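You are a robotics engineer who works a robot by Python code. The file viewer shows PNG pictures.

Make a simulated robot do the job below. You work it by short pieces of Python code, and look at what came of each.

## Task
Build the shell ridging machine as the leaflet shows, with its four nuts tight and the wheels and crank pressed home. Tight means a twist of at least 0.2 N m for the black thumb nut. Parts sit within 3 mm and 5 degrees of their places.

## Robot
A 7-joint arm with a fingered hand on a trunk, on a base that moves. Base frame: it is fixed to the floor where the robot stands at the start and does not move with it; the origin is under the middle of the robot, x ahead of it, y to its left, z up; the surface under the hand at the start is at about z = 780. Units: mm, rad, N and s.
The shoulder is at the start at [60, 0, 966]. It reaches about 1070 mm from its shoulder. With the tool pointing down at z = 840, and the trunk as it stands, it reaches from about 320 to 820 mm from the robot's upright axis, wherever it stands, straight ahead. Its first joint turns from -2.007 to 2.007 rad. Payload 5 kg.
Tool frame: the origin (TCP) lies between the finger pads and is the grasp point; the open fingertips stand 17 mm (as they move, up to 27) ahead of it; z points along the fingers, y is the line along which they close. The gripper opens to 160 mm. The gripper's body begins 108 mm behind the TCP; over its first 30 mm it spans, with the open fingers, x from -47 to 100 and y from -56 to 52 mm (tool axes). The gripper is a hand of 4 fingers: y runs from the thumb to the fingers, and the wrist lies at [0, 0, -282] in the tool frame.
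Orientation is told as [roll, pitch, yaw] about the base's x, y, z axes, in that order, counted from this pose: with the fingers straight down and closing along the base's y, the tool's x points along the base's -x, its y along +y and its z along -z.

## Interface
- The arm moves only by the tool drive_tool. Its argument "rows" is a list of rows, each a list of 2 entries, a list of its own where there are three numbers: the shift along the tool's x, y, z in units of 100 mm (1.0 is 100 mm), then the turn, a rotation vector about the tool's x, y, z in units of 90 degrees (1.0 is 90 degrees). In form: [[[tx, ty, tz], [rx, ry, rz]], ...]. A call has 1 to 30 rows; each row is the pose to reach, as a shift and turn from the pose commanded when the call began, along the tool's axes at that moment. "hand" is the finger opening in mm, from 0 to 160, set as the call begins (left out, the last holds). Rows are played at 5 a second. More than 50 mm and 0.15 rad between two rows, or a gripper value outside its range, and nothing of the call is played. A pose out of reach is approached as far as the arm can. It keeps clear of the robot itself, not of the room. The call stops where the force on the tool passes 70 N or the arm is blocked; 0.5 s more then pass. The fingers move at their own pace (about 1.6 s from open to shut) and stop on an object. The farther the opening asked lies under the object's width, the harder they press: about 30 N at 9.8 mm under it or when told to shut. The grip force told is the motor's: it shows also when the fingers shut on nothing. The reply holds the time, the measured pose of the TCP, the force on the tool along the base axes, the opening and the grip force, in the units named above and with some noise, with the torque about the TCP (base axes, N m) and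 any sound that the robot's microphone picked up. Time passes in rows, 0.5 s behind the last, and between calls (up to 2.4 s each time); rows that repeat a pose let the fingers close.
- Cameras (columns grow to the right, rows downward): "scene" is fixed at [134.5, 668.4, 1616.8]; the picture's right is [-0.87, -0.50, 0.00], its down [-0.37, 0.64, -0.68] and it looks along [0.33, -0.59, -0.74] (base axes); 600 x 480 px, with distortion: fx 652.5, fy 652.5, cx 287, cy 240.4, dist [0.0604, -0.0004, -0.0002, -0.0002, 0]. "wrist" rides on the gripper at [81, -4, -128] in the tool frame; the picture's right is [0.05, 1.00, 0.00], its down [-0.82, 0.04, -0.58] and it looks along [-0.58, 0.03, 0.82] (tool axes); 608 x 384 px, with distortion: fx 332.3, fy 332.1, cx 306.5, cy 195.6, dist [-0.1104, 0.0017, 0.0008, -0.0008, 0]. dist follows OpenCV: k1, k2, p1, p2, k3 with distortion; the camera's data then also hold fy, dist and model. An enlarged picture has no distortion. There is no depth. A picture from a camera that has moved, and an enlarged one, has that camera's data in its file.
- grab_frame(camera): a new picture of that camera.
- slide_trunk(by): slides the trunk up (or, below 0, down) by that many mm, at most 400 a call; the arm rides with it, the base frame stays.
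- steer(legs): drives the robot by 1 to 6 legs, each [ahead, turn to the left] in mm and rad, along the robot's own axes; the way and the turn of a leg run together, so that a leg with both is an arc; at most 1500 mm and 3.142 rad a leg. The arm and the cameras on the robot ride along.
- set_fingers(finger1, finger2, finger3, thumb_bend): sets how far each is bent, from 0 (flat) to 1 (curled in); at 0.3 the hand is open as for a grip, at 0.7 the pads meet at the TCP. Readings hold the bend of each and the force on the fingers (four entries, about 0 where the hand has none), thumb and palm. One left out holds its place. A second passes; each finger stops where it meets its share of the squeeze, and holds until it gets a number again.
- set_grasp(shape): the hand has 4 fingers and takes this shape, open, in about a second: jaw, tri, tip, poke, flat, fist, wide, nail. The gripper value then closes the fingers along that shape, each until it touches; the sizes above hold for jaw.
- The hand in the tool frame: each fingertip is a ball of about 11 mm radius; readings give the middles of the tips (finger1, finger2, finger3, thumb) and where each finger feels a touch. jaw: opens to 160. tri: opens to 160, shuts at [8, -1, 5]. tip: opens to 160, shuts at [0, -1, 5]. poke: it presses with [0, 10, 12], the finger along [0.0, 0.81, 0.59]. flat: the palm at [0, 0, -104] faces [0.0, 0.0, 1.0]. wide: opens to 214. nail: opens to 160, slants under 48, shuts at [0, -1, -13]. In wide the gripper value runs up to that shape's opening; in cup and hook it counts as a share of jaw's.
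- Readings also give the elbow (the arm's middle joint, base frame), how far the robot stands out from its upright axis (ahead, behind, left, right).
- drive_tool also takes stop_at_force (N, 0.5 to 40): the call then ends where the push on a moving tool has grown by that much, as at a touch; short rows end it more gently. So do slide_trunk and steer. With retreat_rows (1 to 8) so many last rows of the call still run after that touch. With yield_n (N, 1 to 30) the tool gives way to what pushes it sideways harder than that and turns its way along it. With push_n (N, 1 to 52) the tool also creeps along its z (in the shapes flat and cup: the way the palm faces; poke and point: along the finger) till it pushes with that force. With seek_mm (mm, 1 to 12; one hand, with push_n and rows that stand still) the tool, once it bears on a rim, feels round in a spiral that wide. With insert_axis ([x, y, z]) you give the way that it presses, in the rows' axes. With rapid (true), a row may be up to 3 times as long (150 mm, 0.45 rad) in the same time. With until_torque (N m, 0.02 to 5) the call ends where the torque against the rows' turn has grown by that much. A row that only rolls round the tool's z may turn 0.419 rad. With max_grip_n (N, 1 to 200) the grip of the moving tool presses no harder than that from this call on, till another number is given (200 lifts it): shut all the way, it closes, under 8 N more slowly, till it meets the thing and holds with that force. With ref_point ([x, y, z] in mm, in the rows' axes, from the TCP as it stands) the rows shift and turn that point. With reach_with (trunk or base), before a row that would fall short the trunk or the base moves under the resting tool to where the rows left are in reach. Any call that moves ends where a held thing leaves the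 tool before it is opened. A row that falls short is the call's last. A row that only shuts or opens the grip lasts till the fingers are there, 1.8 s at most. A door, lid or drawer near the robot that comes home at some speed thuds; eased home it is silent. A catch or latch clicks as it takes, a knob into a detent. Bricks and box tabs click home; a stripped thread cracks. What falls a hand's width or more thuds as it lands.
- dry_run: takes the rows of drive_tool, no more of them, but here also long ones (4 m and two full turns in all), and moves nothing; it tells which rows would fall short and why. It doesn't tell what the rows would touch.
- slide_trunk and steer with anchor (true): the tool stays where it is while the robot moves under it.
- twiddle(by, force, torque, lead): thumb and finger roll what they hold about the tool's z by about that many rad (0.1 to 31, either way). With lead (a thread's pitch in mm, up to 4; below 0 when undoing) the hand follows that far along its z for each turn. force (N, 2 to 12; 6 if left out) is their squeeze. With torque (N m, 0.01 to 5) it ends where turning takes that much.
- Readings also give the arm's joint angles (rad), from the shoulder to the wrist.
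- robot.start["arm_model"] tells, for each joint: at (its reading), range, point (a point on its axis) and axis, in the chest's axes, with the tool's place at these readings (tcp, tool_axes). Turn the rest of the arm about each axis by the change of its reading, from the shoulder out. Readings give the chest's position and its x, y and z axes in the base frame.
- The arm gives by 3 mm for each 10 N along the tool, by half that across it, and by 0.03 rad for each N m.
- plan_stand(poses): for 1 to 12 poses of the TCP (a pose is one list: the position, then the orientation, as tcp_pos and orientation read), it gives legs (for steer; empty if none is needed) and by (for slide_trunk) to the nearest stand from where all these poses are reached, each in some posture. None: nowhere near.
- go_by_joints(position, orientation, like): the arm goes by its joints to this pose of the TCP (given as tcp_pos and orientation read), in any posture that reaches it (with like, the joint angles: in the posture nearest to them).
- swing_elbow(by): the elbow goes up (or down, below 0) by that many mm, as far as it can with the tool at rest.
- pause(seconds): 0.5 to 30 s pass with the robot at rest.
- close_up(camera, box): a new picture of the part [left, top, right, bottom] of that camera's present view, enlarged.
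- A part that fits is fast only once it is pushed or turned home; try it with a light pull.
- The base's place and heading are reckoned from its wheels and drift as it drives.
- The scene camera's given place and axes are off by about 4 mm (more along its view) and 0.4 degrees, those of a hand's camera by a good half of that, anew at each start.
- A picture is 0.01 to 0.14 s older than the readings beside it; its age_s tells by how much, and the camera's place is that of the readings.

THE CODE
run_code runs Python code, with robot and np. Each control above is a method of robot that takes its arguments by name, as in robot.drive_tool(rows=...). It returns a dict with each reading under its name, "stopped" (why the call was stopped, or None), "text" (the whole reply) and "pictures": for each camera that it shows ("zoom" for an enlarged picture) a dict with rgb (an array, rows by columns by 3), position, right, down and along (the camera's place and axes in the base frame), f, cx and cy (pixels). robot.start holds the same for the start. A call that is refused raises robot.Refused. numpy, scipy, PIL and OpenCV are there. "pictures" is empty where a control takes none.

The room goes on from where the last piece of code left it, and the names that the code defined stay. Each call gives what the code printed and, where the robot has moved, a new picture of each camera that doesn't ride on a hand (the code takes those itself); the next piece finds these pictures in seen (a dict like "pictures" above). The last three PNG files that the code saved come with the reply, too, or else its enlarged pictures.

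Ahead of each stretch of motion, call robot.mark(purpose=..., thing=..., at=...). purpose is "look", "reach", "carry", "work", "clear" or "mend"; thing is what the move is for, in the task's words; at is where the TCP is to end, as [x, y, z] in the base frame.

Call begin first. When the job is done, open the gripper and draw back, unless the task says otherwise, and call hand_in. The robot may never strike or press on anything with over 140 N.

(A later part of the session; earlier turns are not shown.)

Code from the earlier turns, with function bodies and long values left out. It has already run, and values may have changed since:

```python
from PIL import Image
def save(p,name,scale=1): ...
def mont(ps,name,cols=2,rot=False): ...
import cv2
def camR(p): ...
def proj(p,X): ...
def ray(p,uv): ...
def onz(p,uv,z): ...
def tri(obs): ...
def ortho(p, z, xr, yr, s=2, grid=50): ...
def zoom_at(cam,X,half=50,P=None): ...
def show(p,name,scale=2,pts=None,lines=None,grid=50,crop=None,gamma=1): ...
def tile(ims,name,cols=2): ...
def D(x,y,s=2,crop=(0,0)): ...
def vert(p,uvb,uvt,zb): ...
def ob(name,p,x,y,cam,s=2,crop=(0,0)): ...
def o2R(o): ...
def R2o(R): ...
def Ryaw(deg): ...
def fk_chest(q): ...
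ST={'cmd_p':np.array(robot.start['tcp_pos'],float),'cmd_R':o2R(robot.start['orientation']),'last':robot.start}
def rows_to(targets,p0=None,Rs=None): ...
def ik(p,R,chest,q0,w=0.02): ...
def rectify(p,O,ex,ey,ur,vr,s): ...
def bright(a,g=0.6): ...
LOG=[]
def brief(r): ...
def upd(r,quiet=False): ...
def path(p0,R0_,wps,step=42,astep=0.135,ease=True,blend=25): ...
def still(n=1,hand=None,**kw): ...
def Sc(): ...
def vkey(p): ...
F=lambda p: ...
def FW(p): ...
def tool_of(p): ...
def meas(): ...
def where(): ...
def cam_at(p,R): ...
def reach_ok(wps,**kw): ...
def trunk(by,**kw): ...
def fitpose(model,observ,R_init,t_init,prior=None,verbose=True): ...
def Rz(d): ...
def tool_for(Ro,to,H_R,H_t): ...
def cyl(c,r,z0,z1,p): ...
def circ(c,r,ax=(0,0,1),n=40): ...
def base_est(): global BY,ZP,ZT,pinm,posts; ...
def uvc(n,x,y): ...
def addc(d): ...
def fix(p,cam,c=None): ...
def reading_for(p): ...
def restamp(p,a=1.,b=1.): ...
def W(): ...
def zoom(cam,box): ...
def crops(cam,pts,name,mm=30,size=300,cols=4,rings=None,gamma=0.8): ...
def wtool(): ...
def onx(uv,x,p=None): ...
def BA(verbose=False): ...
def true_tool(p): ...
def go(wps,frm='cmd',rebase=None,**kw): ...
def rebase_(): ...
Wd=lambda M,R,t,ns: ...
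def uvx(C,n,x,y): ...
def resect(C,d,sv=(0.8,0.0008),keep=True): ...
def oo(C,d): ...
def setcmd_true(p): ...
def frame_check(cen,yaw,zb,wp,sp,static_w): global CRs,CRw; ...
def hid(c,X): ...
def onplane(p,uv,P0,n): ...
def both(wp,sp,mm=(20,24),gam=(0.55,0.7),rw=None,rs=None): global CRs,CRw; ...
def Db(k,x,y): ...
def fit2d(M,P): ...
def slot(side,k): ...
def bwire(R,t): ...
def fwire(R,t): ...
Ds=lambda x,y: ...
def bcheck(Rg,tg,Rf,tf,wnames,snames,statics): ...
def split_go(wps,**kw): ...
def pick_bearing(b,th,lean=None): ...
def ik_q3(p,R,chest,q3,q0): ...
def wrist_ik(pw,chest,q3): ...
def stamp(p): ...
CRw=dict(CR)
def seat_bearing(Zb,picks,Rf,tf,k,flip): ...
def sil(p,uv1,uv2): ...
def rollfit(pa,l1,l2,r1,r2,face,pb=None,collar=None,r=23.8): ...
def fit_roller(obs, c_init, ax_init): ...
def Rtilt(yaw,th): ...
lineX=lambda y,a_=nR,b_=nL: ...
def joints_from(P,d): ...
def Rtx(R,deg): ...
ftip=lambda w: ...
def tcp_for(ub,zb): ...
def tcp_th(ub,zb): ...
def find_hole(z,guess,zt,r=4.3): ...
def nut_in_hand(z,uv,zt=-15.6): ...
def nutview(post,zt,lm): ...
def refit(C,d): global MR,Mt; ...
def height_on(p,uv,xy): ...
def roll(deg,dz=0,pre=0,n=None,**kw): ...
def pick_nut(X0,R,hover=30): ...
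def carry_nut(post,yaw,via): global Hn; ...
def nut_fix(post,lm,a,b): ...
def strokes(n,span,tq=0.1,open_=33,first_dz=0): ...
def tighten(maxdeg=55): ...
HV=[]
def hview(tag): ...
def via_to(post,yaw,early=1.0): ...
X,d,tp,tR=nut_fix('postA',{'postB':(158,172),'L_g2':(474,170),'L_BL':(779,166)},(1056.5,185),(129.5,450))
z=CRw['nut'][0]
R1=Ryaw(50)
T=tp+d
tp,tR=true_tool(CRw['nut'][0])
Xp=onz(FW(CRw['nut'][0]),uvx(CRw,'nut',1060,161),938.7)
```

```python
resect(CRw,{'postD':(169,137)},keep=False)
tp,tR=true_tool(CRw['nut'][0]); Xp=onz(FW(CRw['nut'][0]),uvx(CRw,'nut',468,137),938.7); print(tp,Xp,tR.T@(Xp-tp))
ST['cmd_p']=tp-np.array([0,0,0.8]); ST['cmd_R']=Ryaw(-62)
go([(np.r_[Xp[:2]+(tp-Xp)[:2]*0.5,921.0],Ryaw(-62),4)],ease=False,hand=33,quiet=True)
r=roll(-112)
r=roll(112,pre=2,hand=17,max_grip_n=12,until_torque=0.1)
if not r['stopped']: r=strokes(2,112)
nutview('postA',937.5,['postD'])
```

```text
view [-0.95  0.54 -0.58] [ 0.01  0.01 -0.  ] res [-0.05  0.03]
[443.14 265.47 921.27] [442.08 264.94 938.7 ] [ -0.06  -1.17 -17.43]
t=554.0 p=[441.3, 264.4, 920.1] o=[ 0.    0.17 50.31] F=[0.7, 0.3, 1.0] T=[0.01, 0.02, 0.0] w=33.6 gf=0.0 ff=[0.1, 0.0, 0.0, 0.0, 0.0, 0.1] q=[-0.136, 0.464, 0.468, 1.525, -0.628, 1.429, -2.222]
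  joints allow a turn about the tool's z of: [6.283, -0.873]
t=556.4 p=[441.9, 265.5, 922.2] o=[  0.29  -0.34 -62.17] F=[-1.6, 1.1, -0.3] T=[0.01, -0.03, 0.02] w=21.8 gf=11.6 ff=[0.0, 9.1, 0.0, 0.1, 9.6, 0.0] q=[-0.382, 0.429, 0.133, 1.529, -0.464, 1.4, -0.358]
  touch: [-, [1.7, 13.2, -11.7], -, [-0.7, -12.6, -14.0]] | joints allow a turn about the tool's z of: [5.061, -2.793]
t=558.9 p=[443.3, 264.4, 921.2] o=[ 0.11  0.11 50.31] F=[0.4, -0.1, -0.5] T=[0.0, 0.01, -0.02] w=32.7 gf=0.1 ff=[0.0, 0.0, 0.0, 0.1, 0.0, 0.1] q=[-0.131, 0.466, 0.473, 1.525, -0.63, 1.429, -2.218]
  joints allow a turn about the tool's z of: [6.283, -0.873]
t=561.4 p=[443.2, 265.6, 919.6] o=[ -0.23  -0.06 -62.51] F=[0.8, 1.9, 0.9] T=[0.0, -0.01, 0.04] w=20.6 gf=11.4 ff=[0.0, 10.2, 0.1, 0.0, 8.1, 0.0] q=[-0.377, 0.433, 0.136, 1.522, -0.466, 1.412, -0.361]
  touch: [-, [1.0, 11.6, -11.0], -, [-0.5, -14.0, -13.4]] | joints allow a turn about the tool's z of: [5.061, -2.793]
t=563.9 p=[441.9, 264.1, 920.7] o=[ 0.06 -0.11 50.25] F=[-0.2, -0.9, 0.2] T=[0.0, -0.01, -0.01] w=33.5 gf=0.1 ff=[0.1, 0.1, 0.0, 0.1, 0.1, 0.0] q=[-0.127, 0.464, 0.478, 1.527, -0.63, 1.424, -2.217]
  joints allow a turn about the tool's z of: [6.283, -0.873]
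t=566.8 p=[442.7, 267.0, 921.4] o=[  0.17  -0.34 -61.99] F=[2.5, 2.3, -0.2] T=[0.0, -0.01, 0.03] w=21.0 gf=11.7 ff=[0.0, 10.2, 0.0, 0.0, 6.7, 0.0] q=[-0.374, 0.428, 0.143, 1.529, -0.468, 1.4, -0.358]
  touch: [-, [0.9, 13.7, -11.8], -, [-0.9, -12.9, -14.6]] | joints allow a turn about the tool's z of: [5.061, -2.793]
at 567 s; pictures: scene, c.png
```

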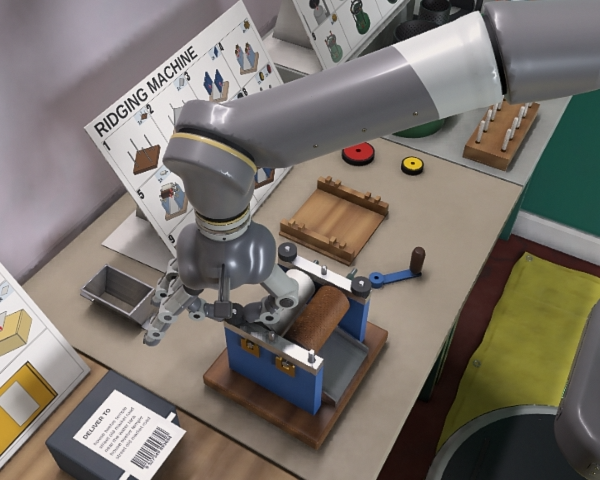

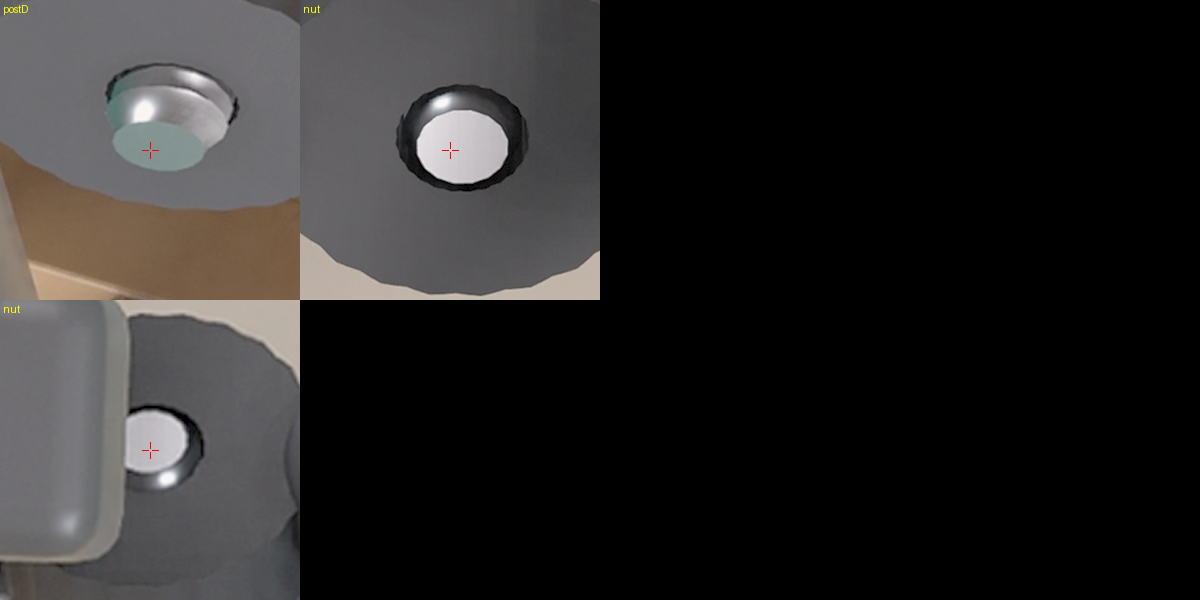

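```python
r=strokes(7,112)
print(r['stopped'])
where()
nutview('postA',935.3,['postD','postB'])
```

```text
t=569.3 p=[441.1, 264.6, 921.1] o=[-0.06 -0.23 50.59] F=[0.0, -0.3, 0.6] T=[-0.03, -0.04, -0.02] w=32.5 gf=0.0 ff=[0.0, 0.1, 0.0, 0.0, 0.0, 0.0] q=[-0.124, 0.463, 0.483, 1.531, -0.63, 1.421, -2.217]
  joints allow a turn about the tool's z of: [6.283, -0.873]
t=571.8 p=[442.5, 265.6, 920.3] o=[ -0.29   0.06 -62.11] F=[0.8, 3.9, 0.5] T=[-0.01, 0.02, 0.0] w=20.8 gf=11.6 ff=[0.1, 10.3, 0.0, 0.0, 8.6, 0.0] q=[-0.368, 0.433, 0.147, 1.524, -0.466, 1.41, -0.365]
  touch: [-, [1.0, 12.9, -11.6], -, [-1.7, -12.8, -14.5]] | joints allow a turn about the tool's z of: [5.061, -2.793]
t=574.3 p=[441.8, 265.6, 921.6] o=[ 0.    0.   50.59] F=[-0.8, -0.5, 0.3] T=[0.0, -0.04, 0.02] w=33.6 gf=0.0 ff=[0.1, 0.0, 0.0, 0.0, 0.1, 0.0] q=[-0.122, 0.466, 0.487, 1.527, -0.635, 1.428, -2.218]
  joints allow a turn about the tool's z of: [6.283, -0.873]
t=576.7 p=[442.7, 266.1, 920.4] o=[  0.11  -0.17 -62.4 ] F=[1.5, 2.2, -0.7] T=[-0.04, -0.01, 0.06] w=20.6 gf=11.8 ff=[0.0, 9.6, 0.0, 0.0, 8.0, 0.0] q=[-0.37, 0.429, 0.148, 1.529, -0.469, 1.401, -0.354]
  touch: [-, [0.5, 13.0, -11.3], -, [-0.6, -13.5, -14.8]] | joints allow a turn about the tool's z of: [5.061, -2.793]
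t=579.2 p=[441.3, 265.1, 920.5] o=[ 0.   -0.06 50.53] F=[0.4, 0.0, -0.4] T=[0.03, 0.0, -0.01] w=34.1 gf=0.1 ff=[0.0, 0.0, 0.1, 0.0, 0.0, 0.0] q=[-0.119, 0.464, 0.489, 1.529, -0.635, 1.426, -2.215]
  joints allow a turn about the tool's z of: [6.283, -0.873]
t=581.7 p=[442.5, 266.1, 920.8] o=[ -0.11  -0.23 -62.4 ] F=[0.7, 3.4, -0.3] T=[-0.03, 0.01, 0.05] w=20.7 gf=12.2 ff=[0.1, 10.0, 0.0, 0.0, 8.5, 0.0] q=[-0.368, 0.435, 0.15, 1.522, -0.473, 1.412, -0.356]
  touch: [-, [1.0, 12.1, -12.0], -, [-1.2, -13.7, -14.5]] | joints allow a turn about the tool's z of: [5.061, -2.793]
t=584.2 p=[442.8, 265.2, 921.3] o=[ 0.   -0.06 50.65] F=[-0.2, -0.5, -0.2] T=[0.01, 0.0, 0.02] w=33.7 gf=0.1 ff=[0.0, 0.0, 0.0, 0.0, 0.0, 0.0] q=[-0.119, 0.466, 0.492, 1.529, -0.635, 1.424, -2.215]
  joints allow a turn about the tool's z of: [6.283, -0.873]
t=586.7 p=[441.3, 266.0, 920.6] o=[ -0.17  -0.17 -62.22] F=[1.9, 2.0, 0.3] T=[0.01, -0.01, 0.02] w=20.6 gf=11.7 ff=[0.1, 9.8, 0.1, 0.0, 7.7, 0.0] q=[-0.367, 0.435, 0.154, 1.522, -0.476, 1.414, -0.356]
  touch: [-, [1.2, 13.2, -11.7], -, [-0.3, -13.7, -14.2]] | joints allow a turn about the tool's z of: [5.061, -2.793]
t=589.2 p=[441.9, 265.0, 921.8] o=[ 0.06  0.11 50.31] F=[0.3, -0.2, 0.5] T=[-0.05, 0.04, 0.0] w=32.7 gf=0.0 ff=[0.0, 0.0, 0.0, 0.1, 0.1, 0.0] q=[-0.119, 0.466, 0.492, 1.525, -0.639, 1.435, -2.215]
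  joints allow a turn about the tool's z of: [6.283, -0.873]
t=591.6 p=[442.4, 264.8, 921.4] o=[ -0.11  -0.06 -62.17] F=[0.3, 2.8, -0.1] T=[-0.05, 0.02, 0.03] w=21.4 gf=12.4 ff=[0.1, 10.1, 0.0, 0.1, 8.2, 0.0] q=[-0.365, 0.433, 0.154, 1.524, -0.473, 1.41, -0.358]
  touch: [-, [1.1, 13.1, -12.1], -, [-1.3, -13.1, -13.8]] | joints allow a turn about the tool's z of: [5.061, -2.793]
t=594.1 p=[441.9, 264.9, 921.3] o=[ 0.06 -0.17 50.42] F=[0.1, -0.2, -0.3] T=[0.0, -0.02, 0.0] w=33.1 gf=0.0 ff=[0.0, 0.1, 0.1, 0.1, 0.0, 0.0] q=[-0.115, 0.468, 0.494, 1.527, -0.635, 1.424, -2.213]
  joints allow a turn about the tool's z of: [6.283, -0.873]
t=596.6 p=[443.8, 264.3, 919.0] o=[  0.    -0.23 -62.4 ] F=[1.6, 1.2, -0.7] T=[-0.04, 0.03, 0.07] w=22.3 gf=12.2 ff=[0.0, 9.5, 0.0, 0.1, 7.4, 0.0] q=[-0.365, 0.433, 0.155, 1.525, -0.475, 1.408, -0.353]
  touch: [-, [0.5, 12.6, -13.5], -, [-0.2, -12.9, -14.9]] | joints allow a turn about the tool's z of: [5.061, -2.793]
t=599.1 p=[441.4, 265.0, 920.7] o=[ 0.11 -0.23 50.48] F=[-0.1, 0.4, 0.1] T=[-0.03, 0.04, 0.02] w=33.3 gf=0.1 ff=[0.0, 0.0, 0.0, 0.0, 0.0, 0.0] q=[-0.113, 0.464, 0.496, 1.531, -0.634, 1.422, -2.213]
  joints allow a turn about the tool's z of: [6.283, -0.873]
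t=601.9 p=[443.0, 265.3, 921.2] o=[ -0.11   0.06 -60.96] F=[-0.3, -0.6, 0.7] T=[0.0, 0.02, 0.21] w=20.8 gf=11.7 ff=[0.0, 11.0, 0.0, 0.0, 10.7, 0.1] q=[-0.356, 0.435, 0.162, 1.522, -0.473, 1.412, -0.38]
  STOPPED: stopped in row 7: the torque grew by the amount asked; the commanded pose is now the measured one
  touch: [-, [-0.8, 12.9, -11.9], -, [1.5, -14.3, -13.6]] | joints allow a turn about the tool's z of: [5.061, -2.793] | stopped in row 7: the torque grew by the amount asked; the commanded pose is now the measured one
stopped in row 7: the torque grew by the amount asked; the commanded pose is now the measured one
at [442.91 265.62 921.39] [ -0.09   0.01 -60.88]
at 602 s; pictures: scene, c.png
```

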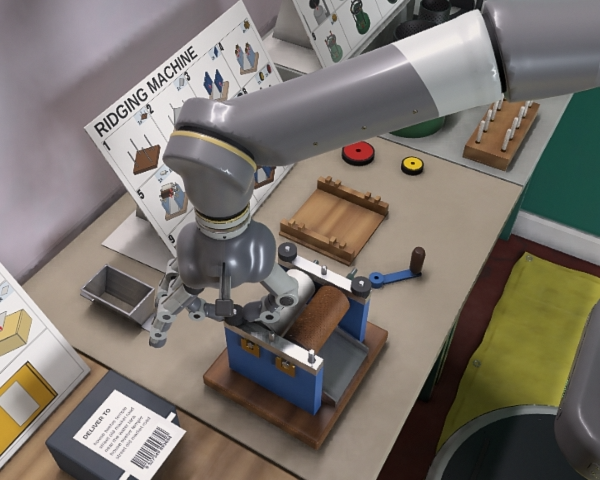

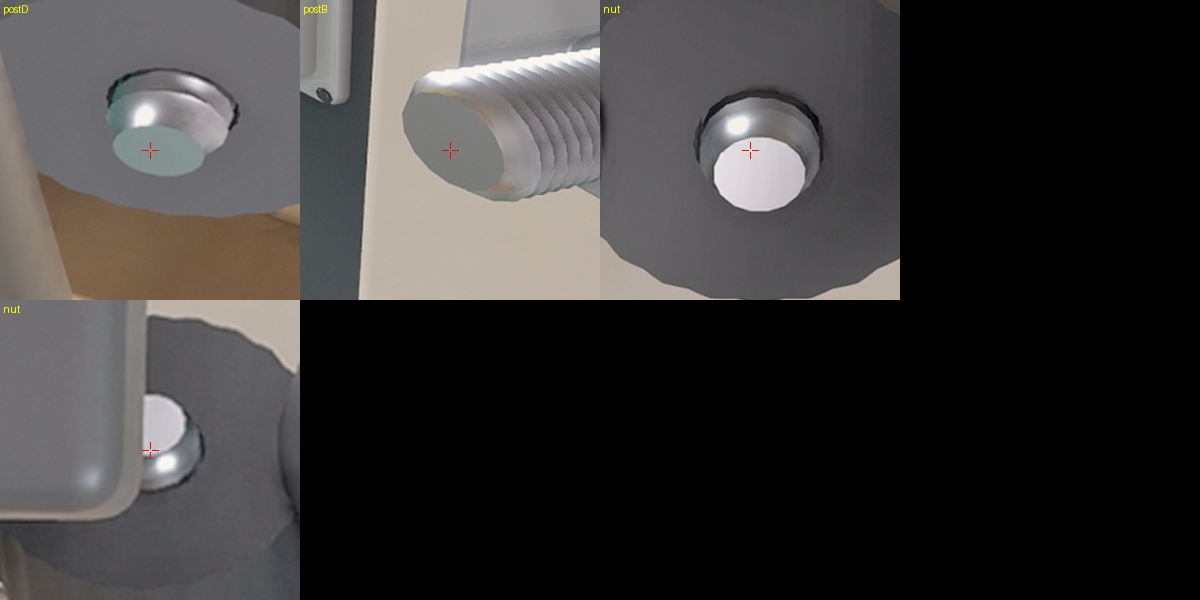

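```python
resect(CRw,{'postD':(158,151),'postB':(454,141)},keep=False)
tp,tR=true_tool(CRw['nut'][0]); Xp=onz(FW(CRw['nut'][0]),uvx(CRw,'nut',759,174),938.7); print(tp,Xp,tR.T@(Xp-tp))
ST['cmd_p'],ST['cmd_R']=tp.copy(),tR.copy()
r=roll(-86,pre=1,hand=33)
R1=ST['cmd_R']
tgt=np.r_[Xp[:2],918.8]+R1@np.array([0,0.6,0])
r=go([(tgt,R1,4)],ease=False)
r=tighten()
where()
```

```text
view [-0.76  0.27  0.57] [-0.01  0.    0.01] res [ 0.01 -0.07 -0.04  0.07]
[442.53 264.76 921.07] [441.86 264.6  938.7 ] [  0.19  -0.7  -17.62]
t=604.2 p=[440.8, 265.9, 923.1] o=[ 0.06  0.11 25.21] F=[1.1, 0.3, -0.2] T=[-0.03, 0.02, -0.02] w=33.1 gf=0.1 ff=[0.0, 0.0, 0.1, 0.1, 0.0, 0.0] q=[-0.168, 0.456, 0.421, 1.522, -0.6, 1.428, -1.801]
  joints allow a turn about the tool's z of: [6.283, -1.396]
t=604.9 p=[440.5, 265.4, 920.5] o=[ 0.06  0.17 24.69] F=[-0.6, 0.1, 0.1] T=[0.0, 0.05, -0.01] w=33.1 gf=0.1 ff=[0.0, 0.1, 0.0, 0.1, 0.0, 0.0] q=[-0.169, 0.457, 0.419, 1.527, -0.599, 1.422, -1.791]
  joints allow a turn about the tool's z of: [6.283, -1.396]
t=607.1 p=[441.2, 265.5, 919.1] o=[ 0.17  0.23 24.58] F=[-1.2, -1.1, 0.5] T=[0.02, 0.01, -0.05] w=19.1 gf=30.2 ff=[0.0, 24.8, 0.0, 0.1, 24.9, 0.1] q=[-0.168, 0.457, 0.419, 1.527, -0.597, 1.421, -1.789]
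  mean force: [0.04, -0.31, 0.21] | touch: [-, [0.0, 12.6, -12.2], -, [-1.6, -13.1, -14.2]] | joints allow a turn about the tool's z of: [6.283, -1.396]
t=608.7 p=[441.3, 265.8, 919.0] o=[ 0.06  0.23 11.34] F=[-1.1, -1.7, 0.3] T=[0.05, -0.01, 0.19] w=19.0 gf=29.8 ff=[0.1, 25.6, 0.0, 0.0, 27.0, 0.0] q=[-0.197, 0.452, 0.379, 1.527, -0.576, 1.417, -1.566]
  STOPPED: stopped in row 4: the torque grew by the amount asked; the commanded pose is now the measured one
  touch: [-, [-0.7, 11.2, -12.3], -, [0.1, -13.6, -13.9]] | joints allow a turn about the tool's z of: [6.283, -1.571] | stopped in row 4: the torque grew by the amount asked; the commanded pose is now the measured one
stopped in row 4: the torque grew by the amount asked; the commanded pose is now the measured one
t=609.2 p=[441.3, 265.8, 919.0] o=[ 0.06  0.23 11.34] F=[-0.4, -2.2, 0.4] T=[0.03, -0.02, 0.27] w=19.0 gf=29.6 ff=[0.0, 25.6, 0.0, 0.0, 27.1, 0.0] q=[-0.199, 0.452, 0.379, 1.527, -0.576, 1.417, -1.566]
  mean force: [-0.79, -1.64, 0.06] | touch: [-, [-0.5, 11.6, -12.2], -, [-0.1, -13.0, -14.0]]
at [441.34 265.83 919.36] [ 0.14  0.15 11.31]
at 609 s; pictures: scene
```

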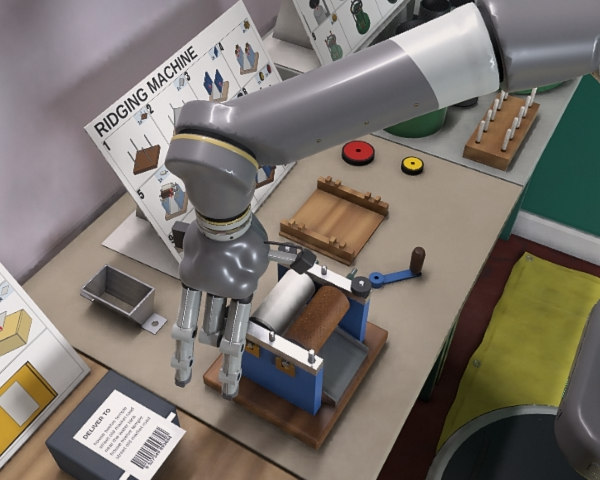

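```python
r=roll(5,n=2)
r=upd(robot.pause(seconds=0.5))
print([l['ft_torque'] for l in LOG[-3:]])
```

```text
t=609.9 p=[441.3, 265.8, 918.9] o=[0.17 0.17 6.59] F=[-0.5, -1.5, 0.5] T=[0.06, 0.04, 0.36] w=19.0 gf=30.0 ff=[0.1, 26.5, 0.0, 0.0, 27.6, 0.1] q=[-0.206, 0.45, 0.367, 1.527, -0.567, 1.415, -1.492]
  touch: [-, [-0.9, 13.3, -13.0], -, [0.6, -13.3, -13.6]] | joints allow a turn about the tool's z of: [6.283, -1.745]
t=610.4 p=[441.3, 265.8, 919.0] o=[0.17 0.23 6.7 ] F=[0.1, -1.2, 0.3] T=[0.05, 0.02, 0.32] w=19.0 gf=30.1 ff=[0.1, 26.6, 0.1, 0.0, 27.5, 0.0] q=[-0.206, 0.45, 0.367, 1.527, -0.567, 1.415, -1.494]
  mean force: [-0.55, -1.18, -0.06] | touch: [-, [-0.1, 12.9, -13.1], -, [1.0, -13.1, -14.1]]
[[0.03, -0.02, 0.27], [0.06, 0.04, 0.36], [0.05, 0.02, 0.32]]
at 610 s; pictures: scene
```

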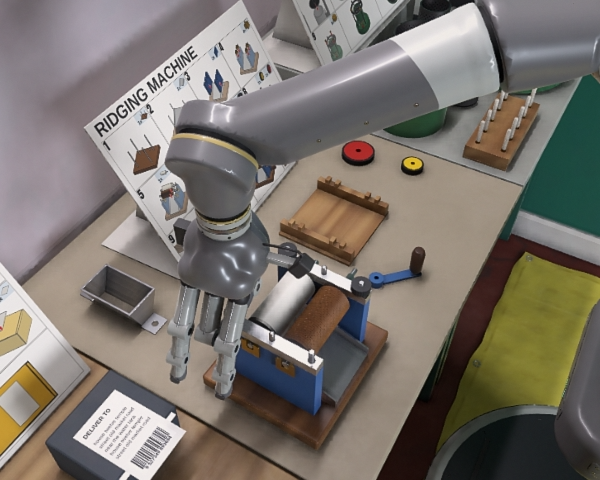

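```python
hview('postA_yaw7')
for i,h in enumerate(HV):
    print(i,h['tag'],np.round(h['p'],0),np.round(np.degrees(R2o(h['R'])),1),h['tips'],h['z']['rgb'].shape)
def ovl(h,extra=None,scale=1.5,gamma=0.7):
    z=F(h['z']); T=lambda q:h['p']+np.asarray(q,float)@h['R'].T
    L=[T([[0,0,20],[0,0,-300]])]
    for zt in (-108,-138,-167): L.append(T([[-47,-56,zt],[47,-56,zt],[47,52,zt],[-47,52,zt],[-47,-56,zt]]))
    if extra: L=[T(e) for e in extra]
    return show(z,None,scale,lines=L,pts=T(h['tips']+[[81,-4,-128],[0,0,-282]]),grid=0,gamma=gamma)
ims=[ovl(h,scale=1) for h in HV]
print(ims[0].size)
tile(ims[:4],'a.png',2)
if len(ims)>4: tile(ims[4:8],'b.png',2)
if len(ims)>8: tile(ims[8:12],'d.png',2)
```

```text
0 C-157 [320. 142. 920.] [   0.    -0.1 -157.3] [[29.9, 93.9, 3.6], [-0.2, 18.9, -12.6], [-30.6, 98.4, 4.4], [0.8, -23.0, -15.2]] (479, 600, 3)
1 B-220 [ 383. -232.  811.] [ -0.    0.2 139.9] [[29.9, 125.1, -15.2], [-0.1, 29.0, -11.6], [-30.0, 122.8, -12.9], [0.0, -31.3, -13.9]] (479, 600, 3)
2 B-220g [ 383. -231.  780.] [  1.    0.  139.9] [[29.6, 116.6, -7.2], [0.0, 19.6, -12.2], [-30.0, 114.7, -6.4], [-0.5, -26.5, -15.3]] (479, 600, 3)
3 mid-85 [407. -17. 964.] [  0.   -0.3 -84.9] [[29.8, 107.5, -2.0], [0.0, 19.6, -12.2], [-30.2, 103.1, 2.2], [0.3, -24.5, -13.4]] (479, 600, 3)
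4 A50 [442. 268. 938.] [-0.3 -0.1 49.6] [[29.8, 107.5, -2.0], [0.0, 19.6, -12.2], [-30.2, 103.1, 2.2], [0.3, -24.5, -13.4]] (479, 600, 3)
5 postA_yaw7 [442. 266. 919.] [0.3 0.2 6.7] [[30.2, 93.4, 3.6], [-0.5, 20.3, -11.9], [-29.6, 95.2, 3.6], [-0.1, -22.2, -14.7]] (479, 600, 3)
(600, 479)
at 610 s; pictures: a.png, b.png
```

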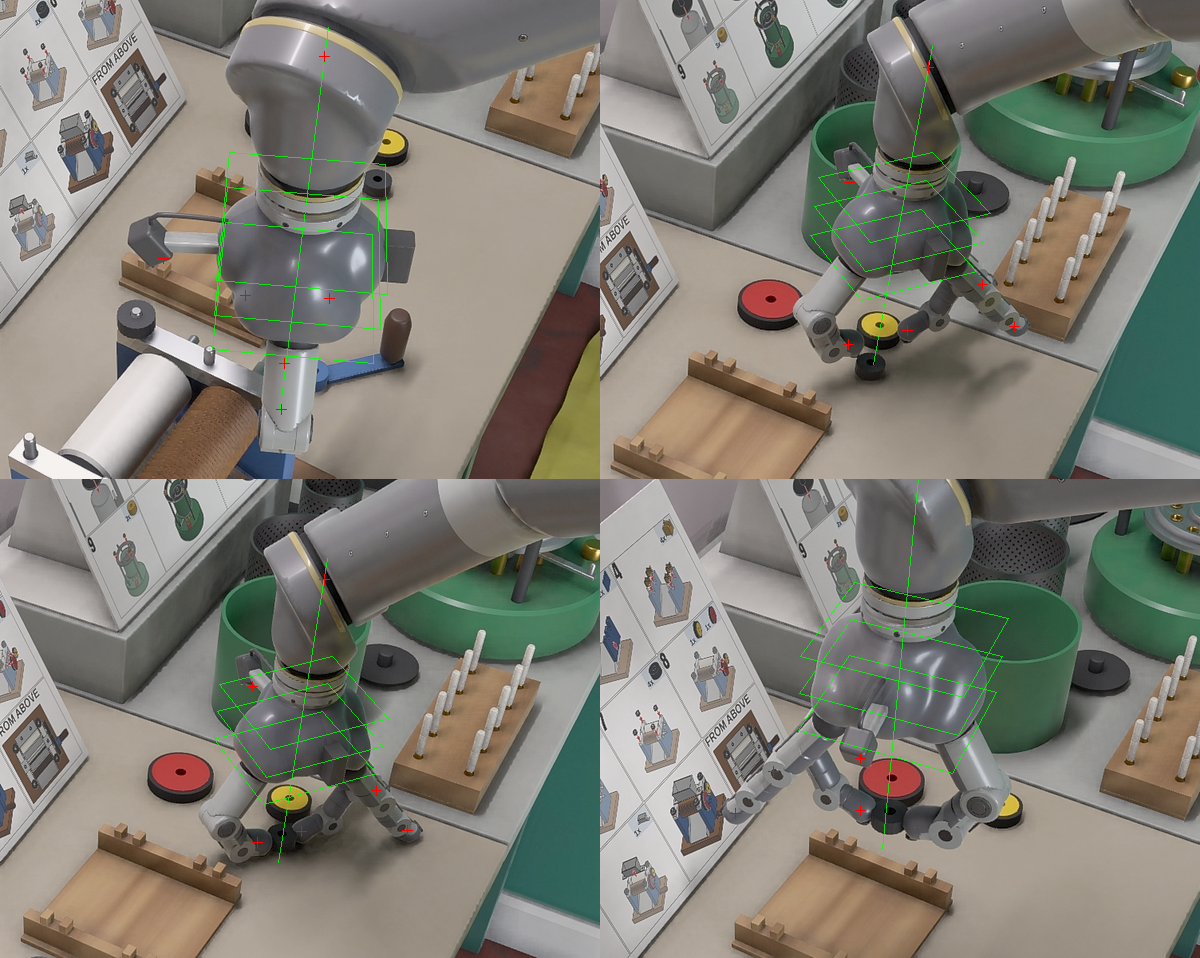

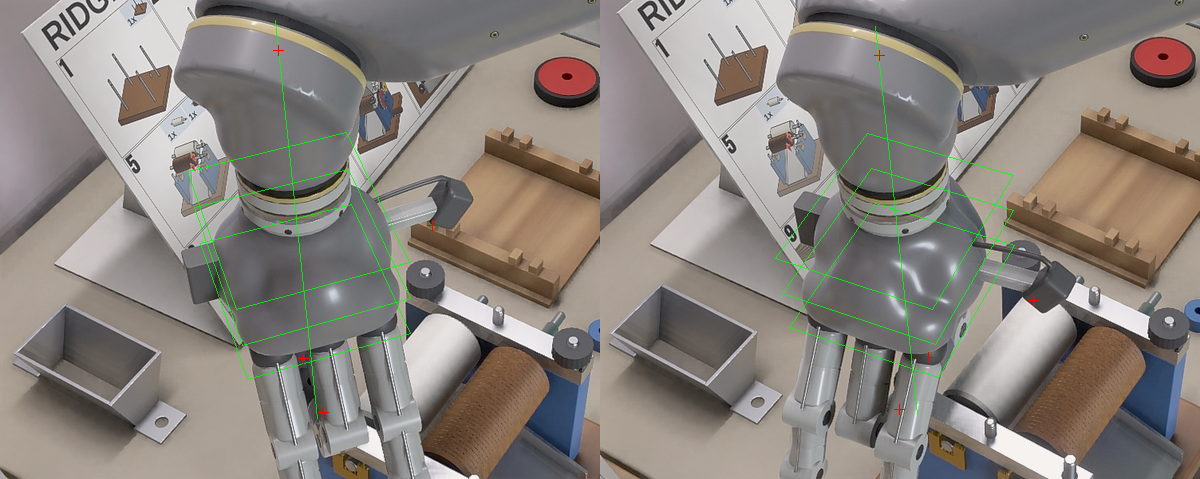

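```python
def toolcam(h):
    z=dict(F(h['z'])); R=h['R']
    z['position']=R.T@(z['position']-h['p'])
    for k in ('right','down','along'): z[k]=R.T@z[k]
    return z
TC=[toolcam(h) for h in HV]
def boxl(lo,hi):
    x0,y0,z0=lo;x1,y1,z1=hi
    return [np.array(l,float) for l in ([[x0,y0,z0],[x1,y0,z0],[x1,y1,z0],[x0,y1,z0],[x0,y0,z0]],[[x0,y0,z1],[x1,y0,z1],[x1,y1,z1],[x0,y1,z1],[x0,y0,z1]],[[x0,y0,z0],[x0,y0,z1]],[[x1,y0,z0],[x1,y0,z1]],[[x1,y1,z0],[x1,y1,z1]],[[x0,y1,z0],[x0,y1,z1]])]
def hcrop(i,X,half=50,L=None,size=400,gamma=0.6):
    z=TC[i]; u,v=proj(z,np.array(X,float))[0]; crop=[int(u-half),int(v-half),int(u+half),int(v+half)]
    return show(z,None,size/(2*half),lines=L,grid=0,crop=crop,gamma=gamma)
Lb=boxl((-66,-12,-160),(-47,12,-132))
Rc=np.array([[0.05,1,0],[-0.82,0.04,-0.58],[-0.58,0.03,0.82]])
Lc=[np.array([81,-4,-128])+l@Rc for l in boxl((-11,-11,-24),(11,11,-2))]
tile([hcrop(i,(-56,0,-146),L=Lb) for i in (0,1,2,4,5)],'a.png',3)
tile([hcrop(i,(85,-4,-140),L=Lc) for i in (0,1,2,3,4,5)],'b.png',3)
```

```text
at 610 s; pictures: a.png, b.png
```

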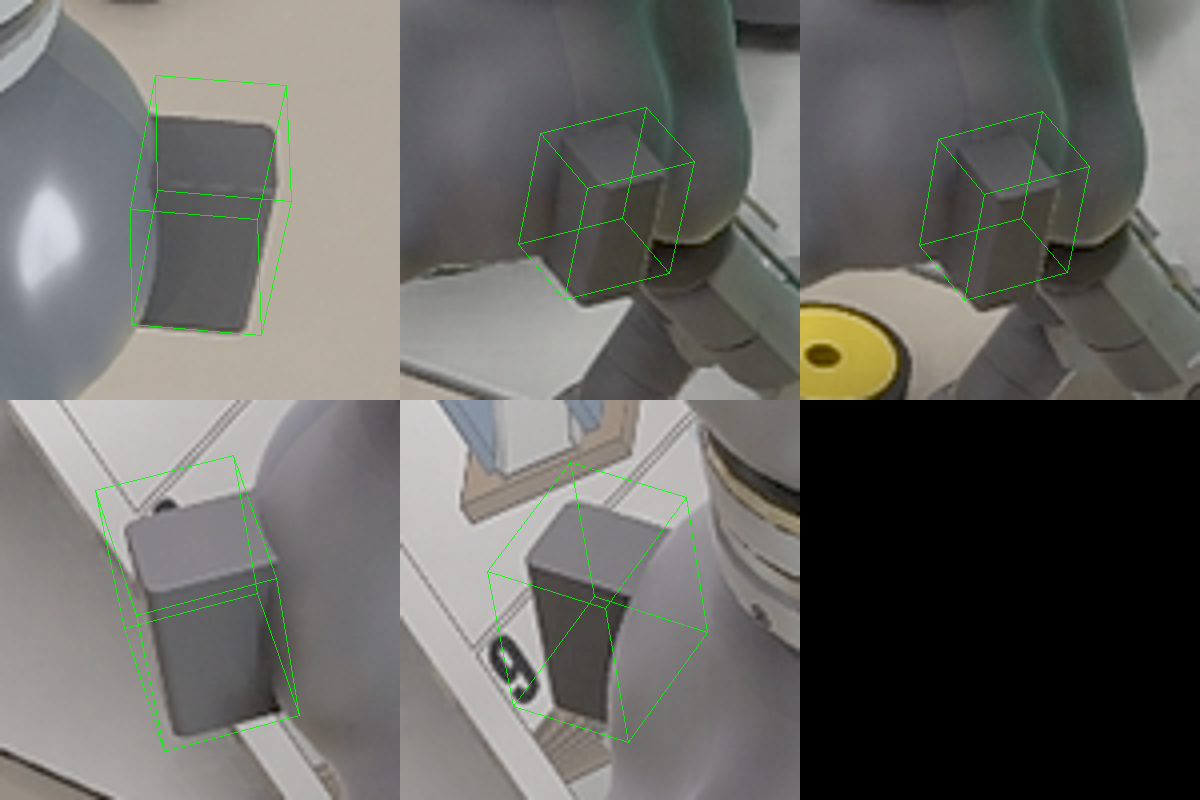

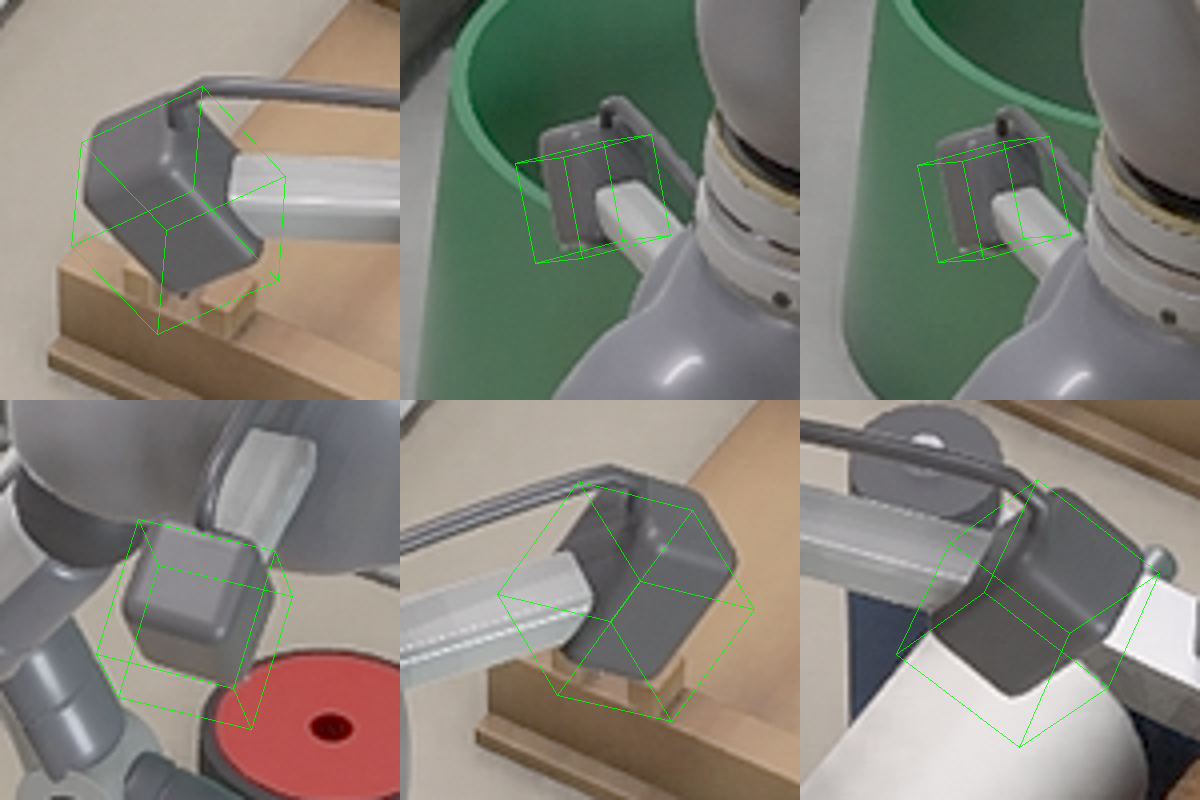

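```python
def onx(z,uv,x):
    o=z['position']; d=ray(z,uv)
    d=np.asarray(d[1] if isinstance(d,tuple) else d).ravel()
    return o+d*(x-o[0])/d[0]
def gridl(x,ys,zs):
    return [np.array([[x,y,zs[0]],[x,y,zs[-1]]],float) for y in ys]+[np.array([[x,ys[0],z],[x,ys[-1],z]],float) for z in zs]
show(TC[1],'a.png',3,crop=[170,130,460,400],grid=20,gamma=0.6)
show(TC[3],'b.png',3,crop=[110,90,450,390],grid=20,gamma=0.6)
```

```text
at 610 s; pictures: a.png, b.png
```

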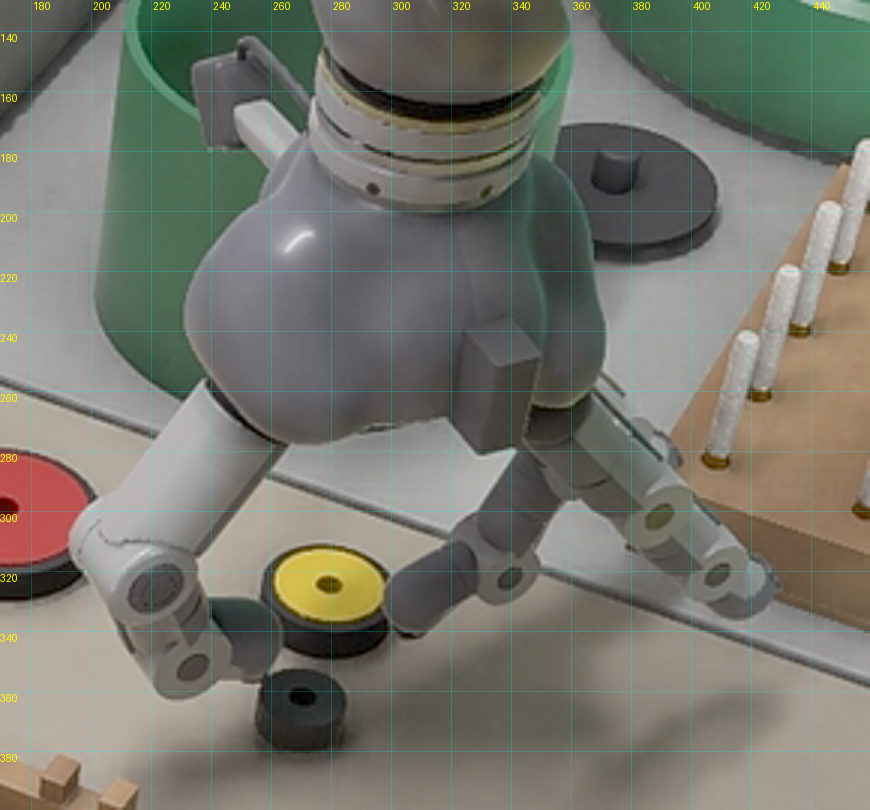

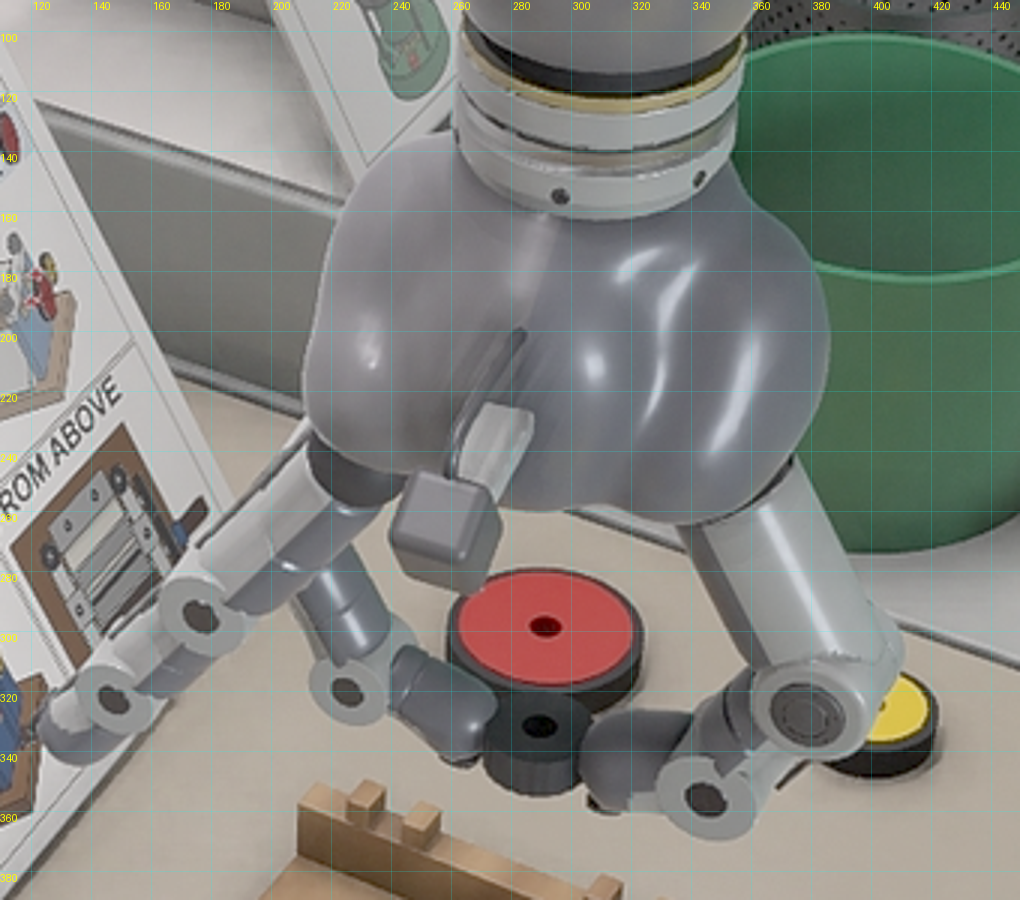

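```python
d1=lambda x,y:D(x,y,3,(170,130)); d3=lambda x,y:D(x,y,3,(110,90))
for nm,z,uv,x in [('thPIP',TC[1],d1(156,586),-16),('thDIP',TC[1],d1(193,667),-12),('f3PIP',TC[1],d1(659,516),-42),('f3DIP',TC[1],d1(717,573),-41),('f2DIP',TC[1],d1(510,578),-11),
  ('thPIP',TC[3],d3(808,716),16),('thDIP',TC[3],d3(708,798),12),('f1PIP',TC[3],d3(201,616),42),('f1DIP',TC[3],d3(115,701),41),('f2DIP',TC[3],d3(347,692),11),
  ('thbase',TC[1],d1(245,412),0),('thbase',TC[3],d3(738,490),0),('f1base',TC[3],d3(352,462),30),('f3base',TC[1],d1(560,410),-30)]:
    print(nm,np.round(onx(z,uv,x),1))
# palm as a hull of ellipsoids/spheres; overlay outlines
def sph_pts(c,r,n=400):
    i=np.arange(n)+.5; ph=np.arccos(1-2*i/n); th=np.pi*(1+5**.5)*i
    return np.asarray(c,float)+np.c_[np.cos(th)*np.sin(ph),np.sin(th)*np.sin(ph),np.cos(ph)]*r
def sil(i,parts,crop,scale):
    z=TC[i]; im=show(z,None,scale,crop=crop,grid=0,gamma=0.6); M=np.zeros((im.height,im.width),np.uint8)
    for P in parts:
        uv=(proj(z,P)-np.array(crop[:2])+.5)*scale-.5
        cv2.fillConvexPoly(M,cv2.convexHull(uv.astype(np.int32)),255)
    cs,_=cv2.findContours(M,cv2.RETR_EXTERNAL,cv2.CHAIN_APPROX_NONE); a=np.array(im); cv2.drawContours(a,cs,-1,(0,255,0),1)
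    return Image.fromarray(a)
def palm_parts():
    return [sph_pts((0,-31,-132),np.array([33,30,29])),sph_pts((0,0,-136),np.array([48,42,33])),
            np.vstack([sph_pts((s*31,33,zz),np.array([17,17,17])) for s in (-1,1) for zz in (-122,)]+[sph_pts((s*24,22,-148),17) for s in (-1,1)]),
            np.array([[30*np.cos(a),30*np.sin(a),zz] for a in np.linspace(0,6.3,30) for zz in (-160,-190)])]
def sils(parts):
    ims=[]
    for i in range(6):
        u,v=proj(TC[i],np.array([0,0,-135.]))[0]; h=int(85*TC[i]['f']/np.linalg.norm(TC[i]['position']-[0,0,-135]))
        ims.append(sil(i,parts,[int(u-h),int(v-h),int(u-h)+2*h,int(v-h)+2*h],200/h).resize((400,400)))
    tile(ims,'a.png',3)
sils(palm_parts())
```

```text
thPIP [-16.  -71.2 -61.7]
thDIP [-12.  -52.3 -21.4]
f3PIP [-42.   77.8 -64.3]
f3DIP [-41.  105.3 -33.6]
f2DIP [-11.   54.4 -22.9]
thPIP [ 16.  -70.  -59.3]
thDIP [ 12.  -48.8 -23.1]
f1PIP [ 42.   69.4 -61.4]
f1DIP [ 41.   92.1 -26.7]
f2DIP [ 11.   43.7 -22.9]
thbase [   0.   -40.5 -104. ]
thbase [   0.   -42.9 -103.6]
f1base [  30.    38.3 -107.1]
f3base [ -30.    43.8 -103.5]
at 610 s; pictures: a.png
```

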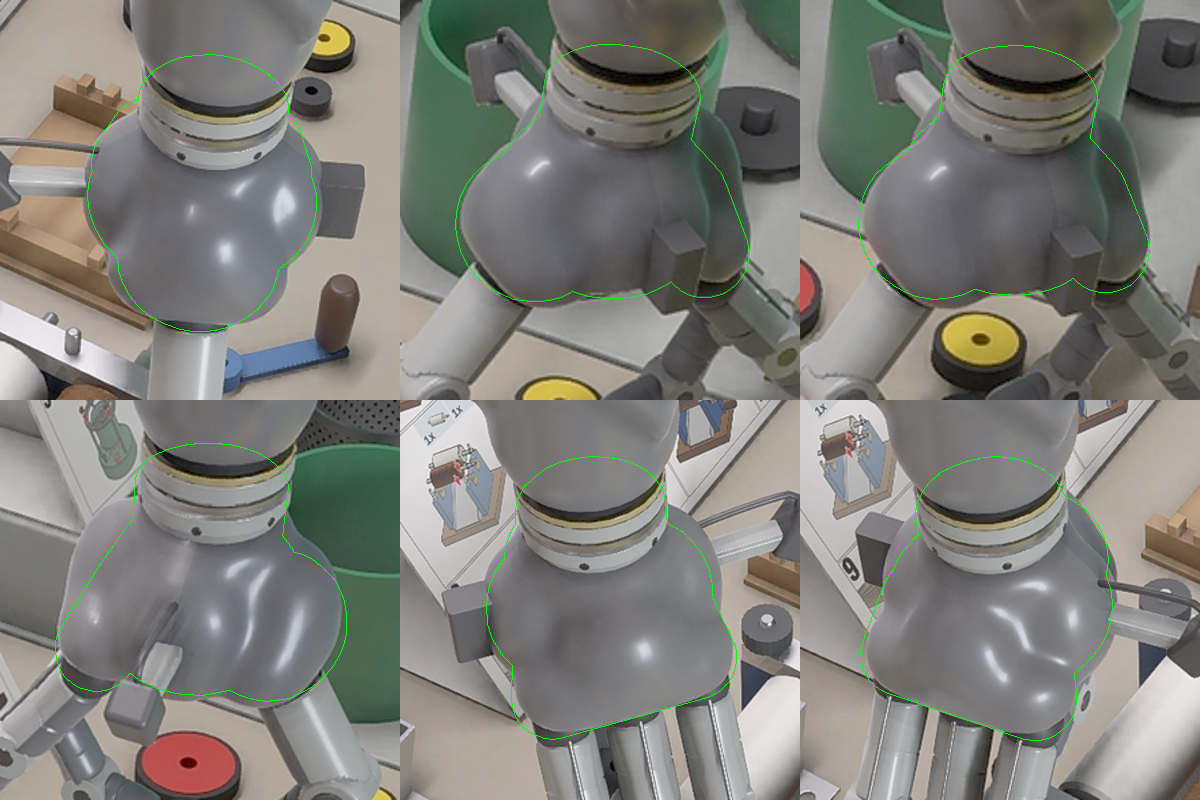

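```python
h=HV[0]; 
zs=zoom('scene',[270,0,570,240]); show(zs,'a.png',2,gamma=0.7,grid=50)
show(HV[3]['z'],'b.png',2,gamma=0.7,grid=50)
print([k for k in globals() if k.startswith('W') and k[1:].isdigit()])
```

```text
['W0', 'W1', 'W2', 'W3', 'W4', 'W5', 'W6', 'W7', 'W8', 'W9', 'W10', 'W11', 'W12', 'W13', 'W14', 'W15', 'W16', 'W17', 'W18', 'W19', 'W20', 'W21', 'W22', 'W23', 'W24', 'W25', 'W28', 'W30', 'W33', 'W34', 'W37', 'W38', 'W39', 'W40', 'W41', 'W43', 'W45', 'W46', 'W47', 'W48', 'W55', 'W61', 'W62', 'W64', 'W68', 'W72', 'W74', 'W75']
at 610 s; pictures: a.png, b.png
```

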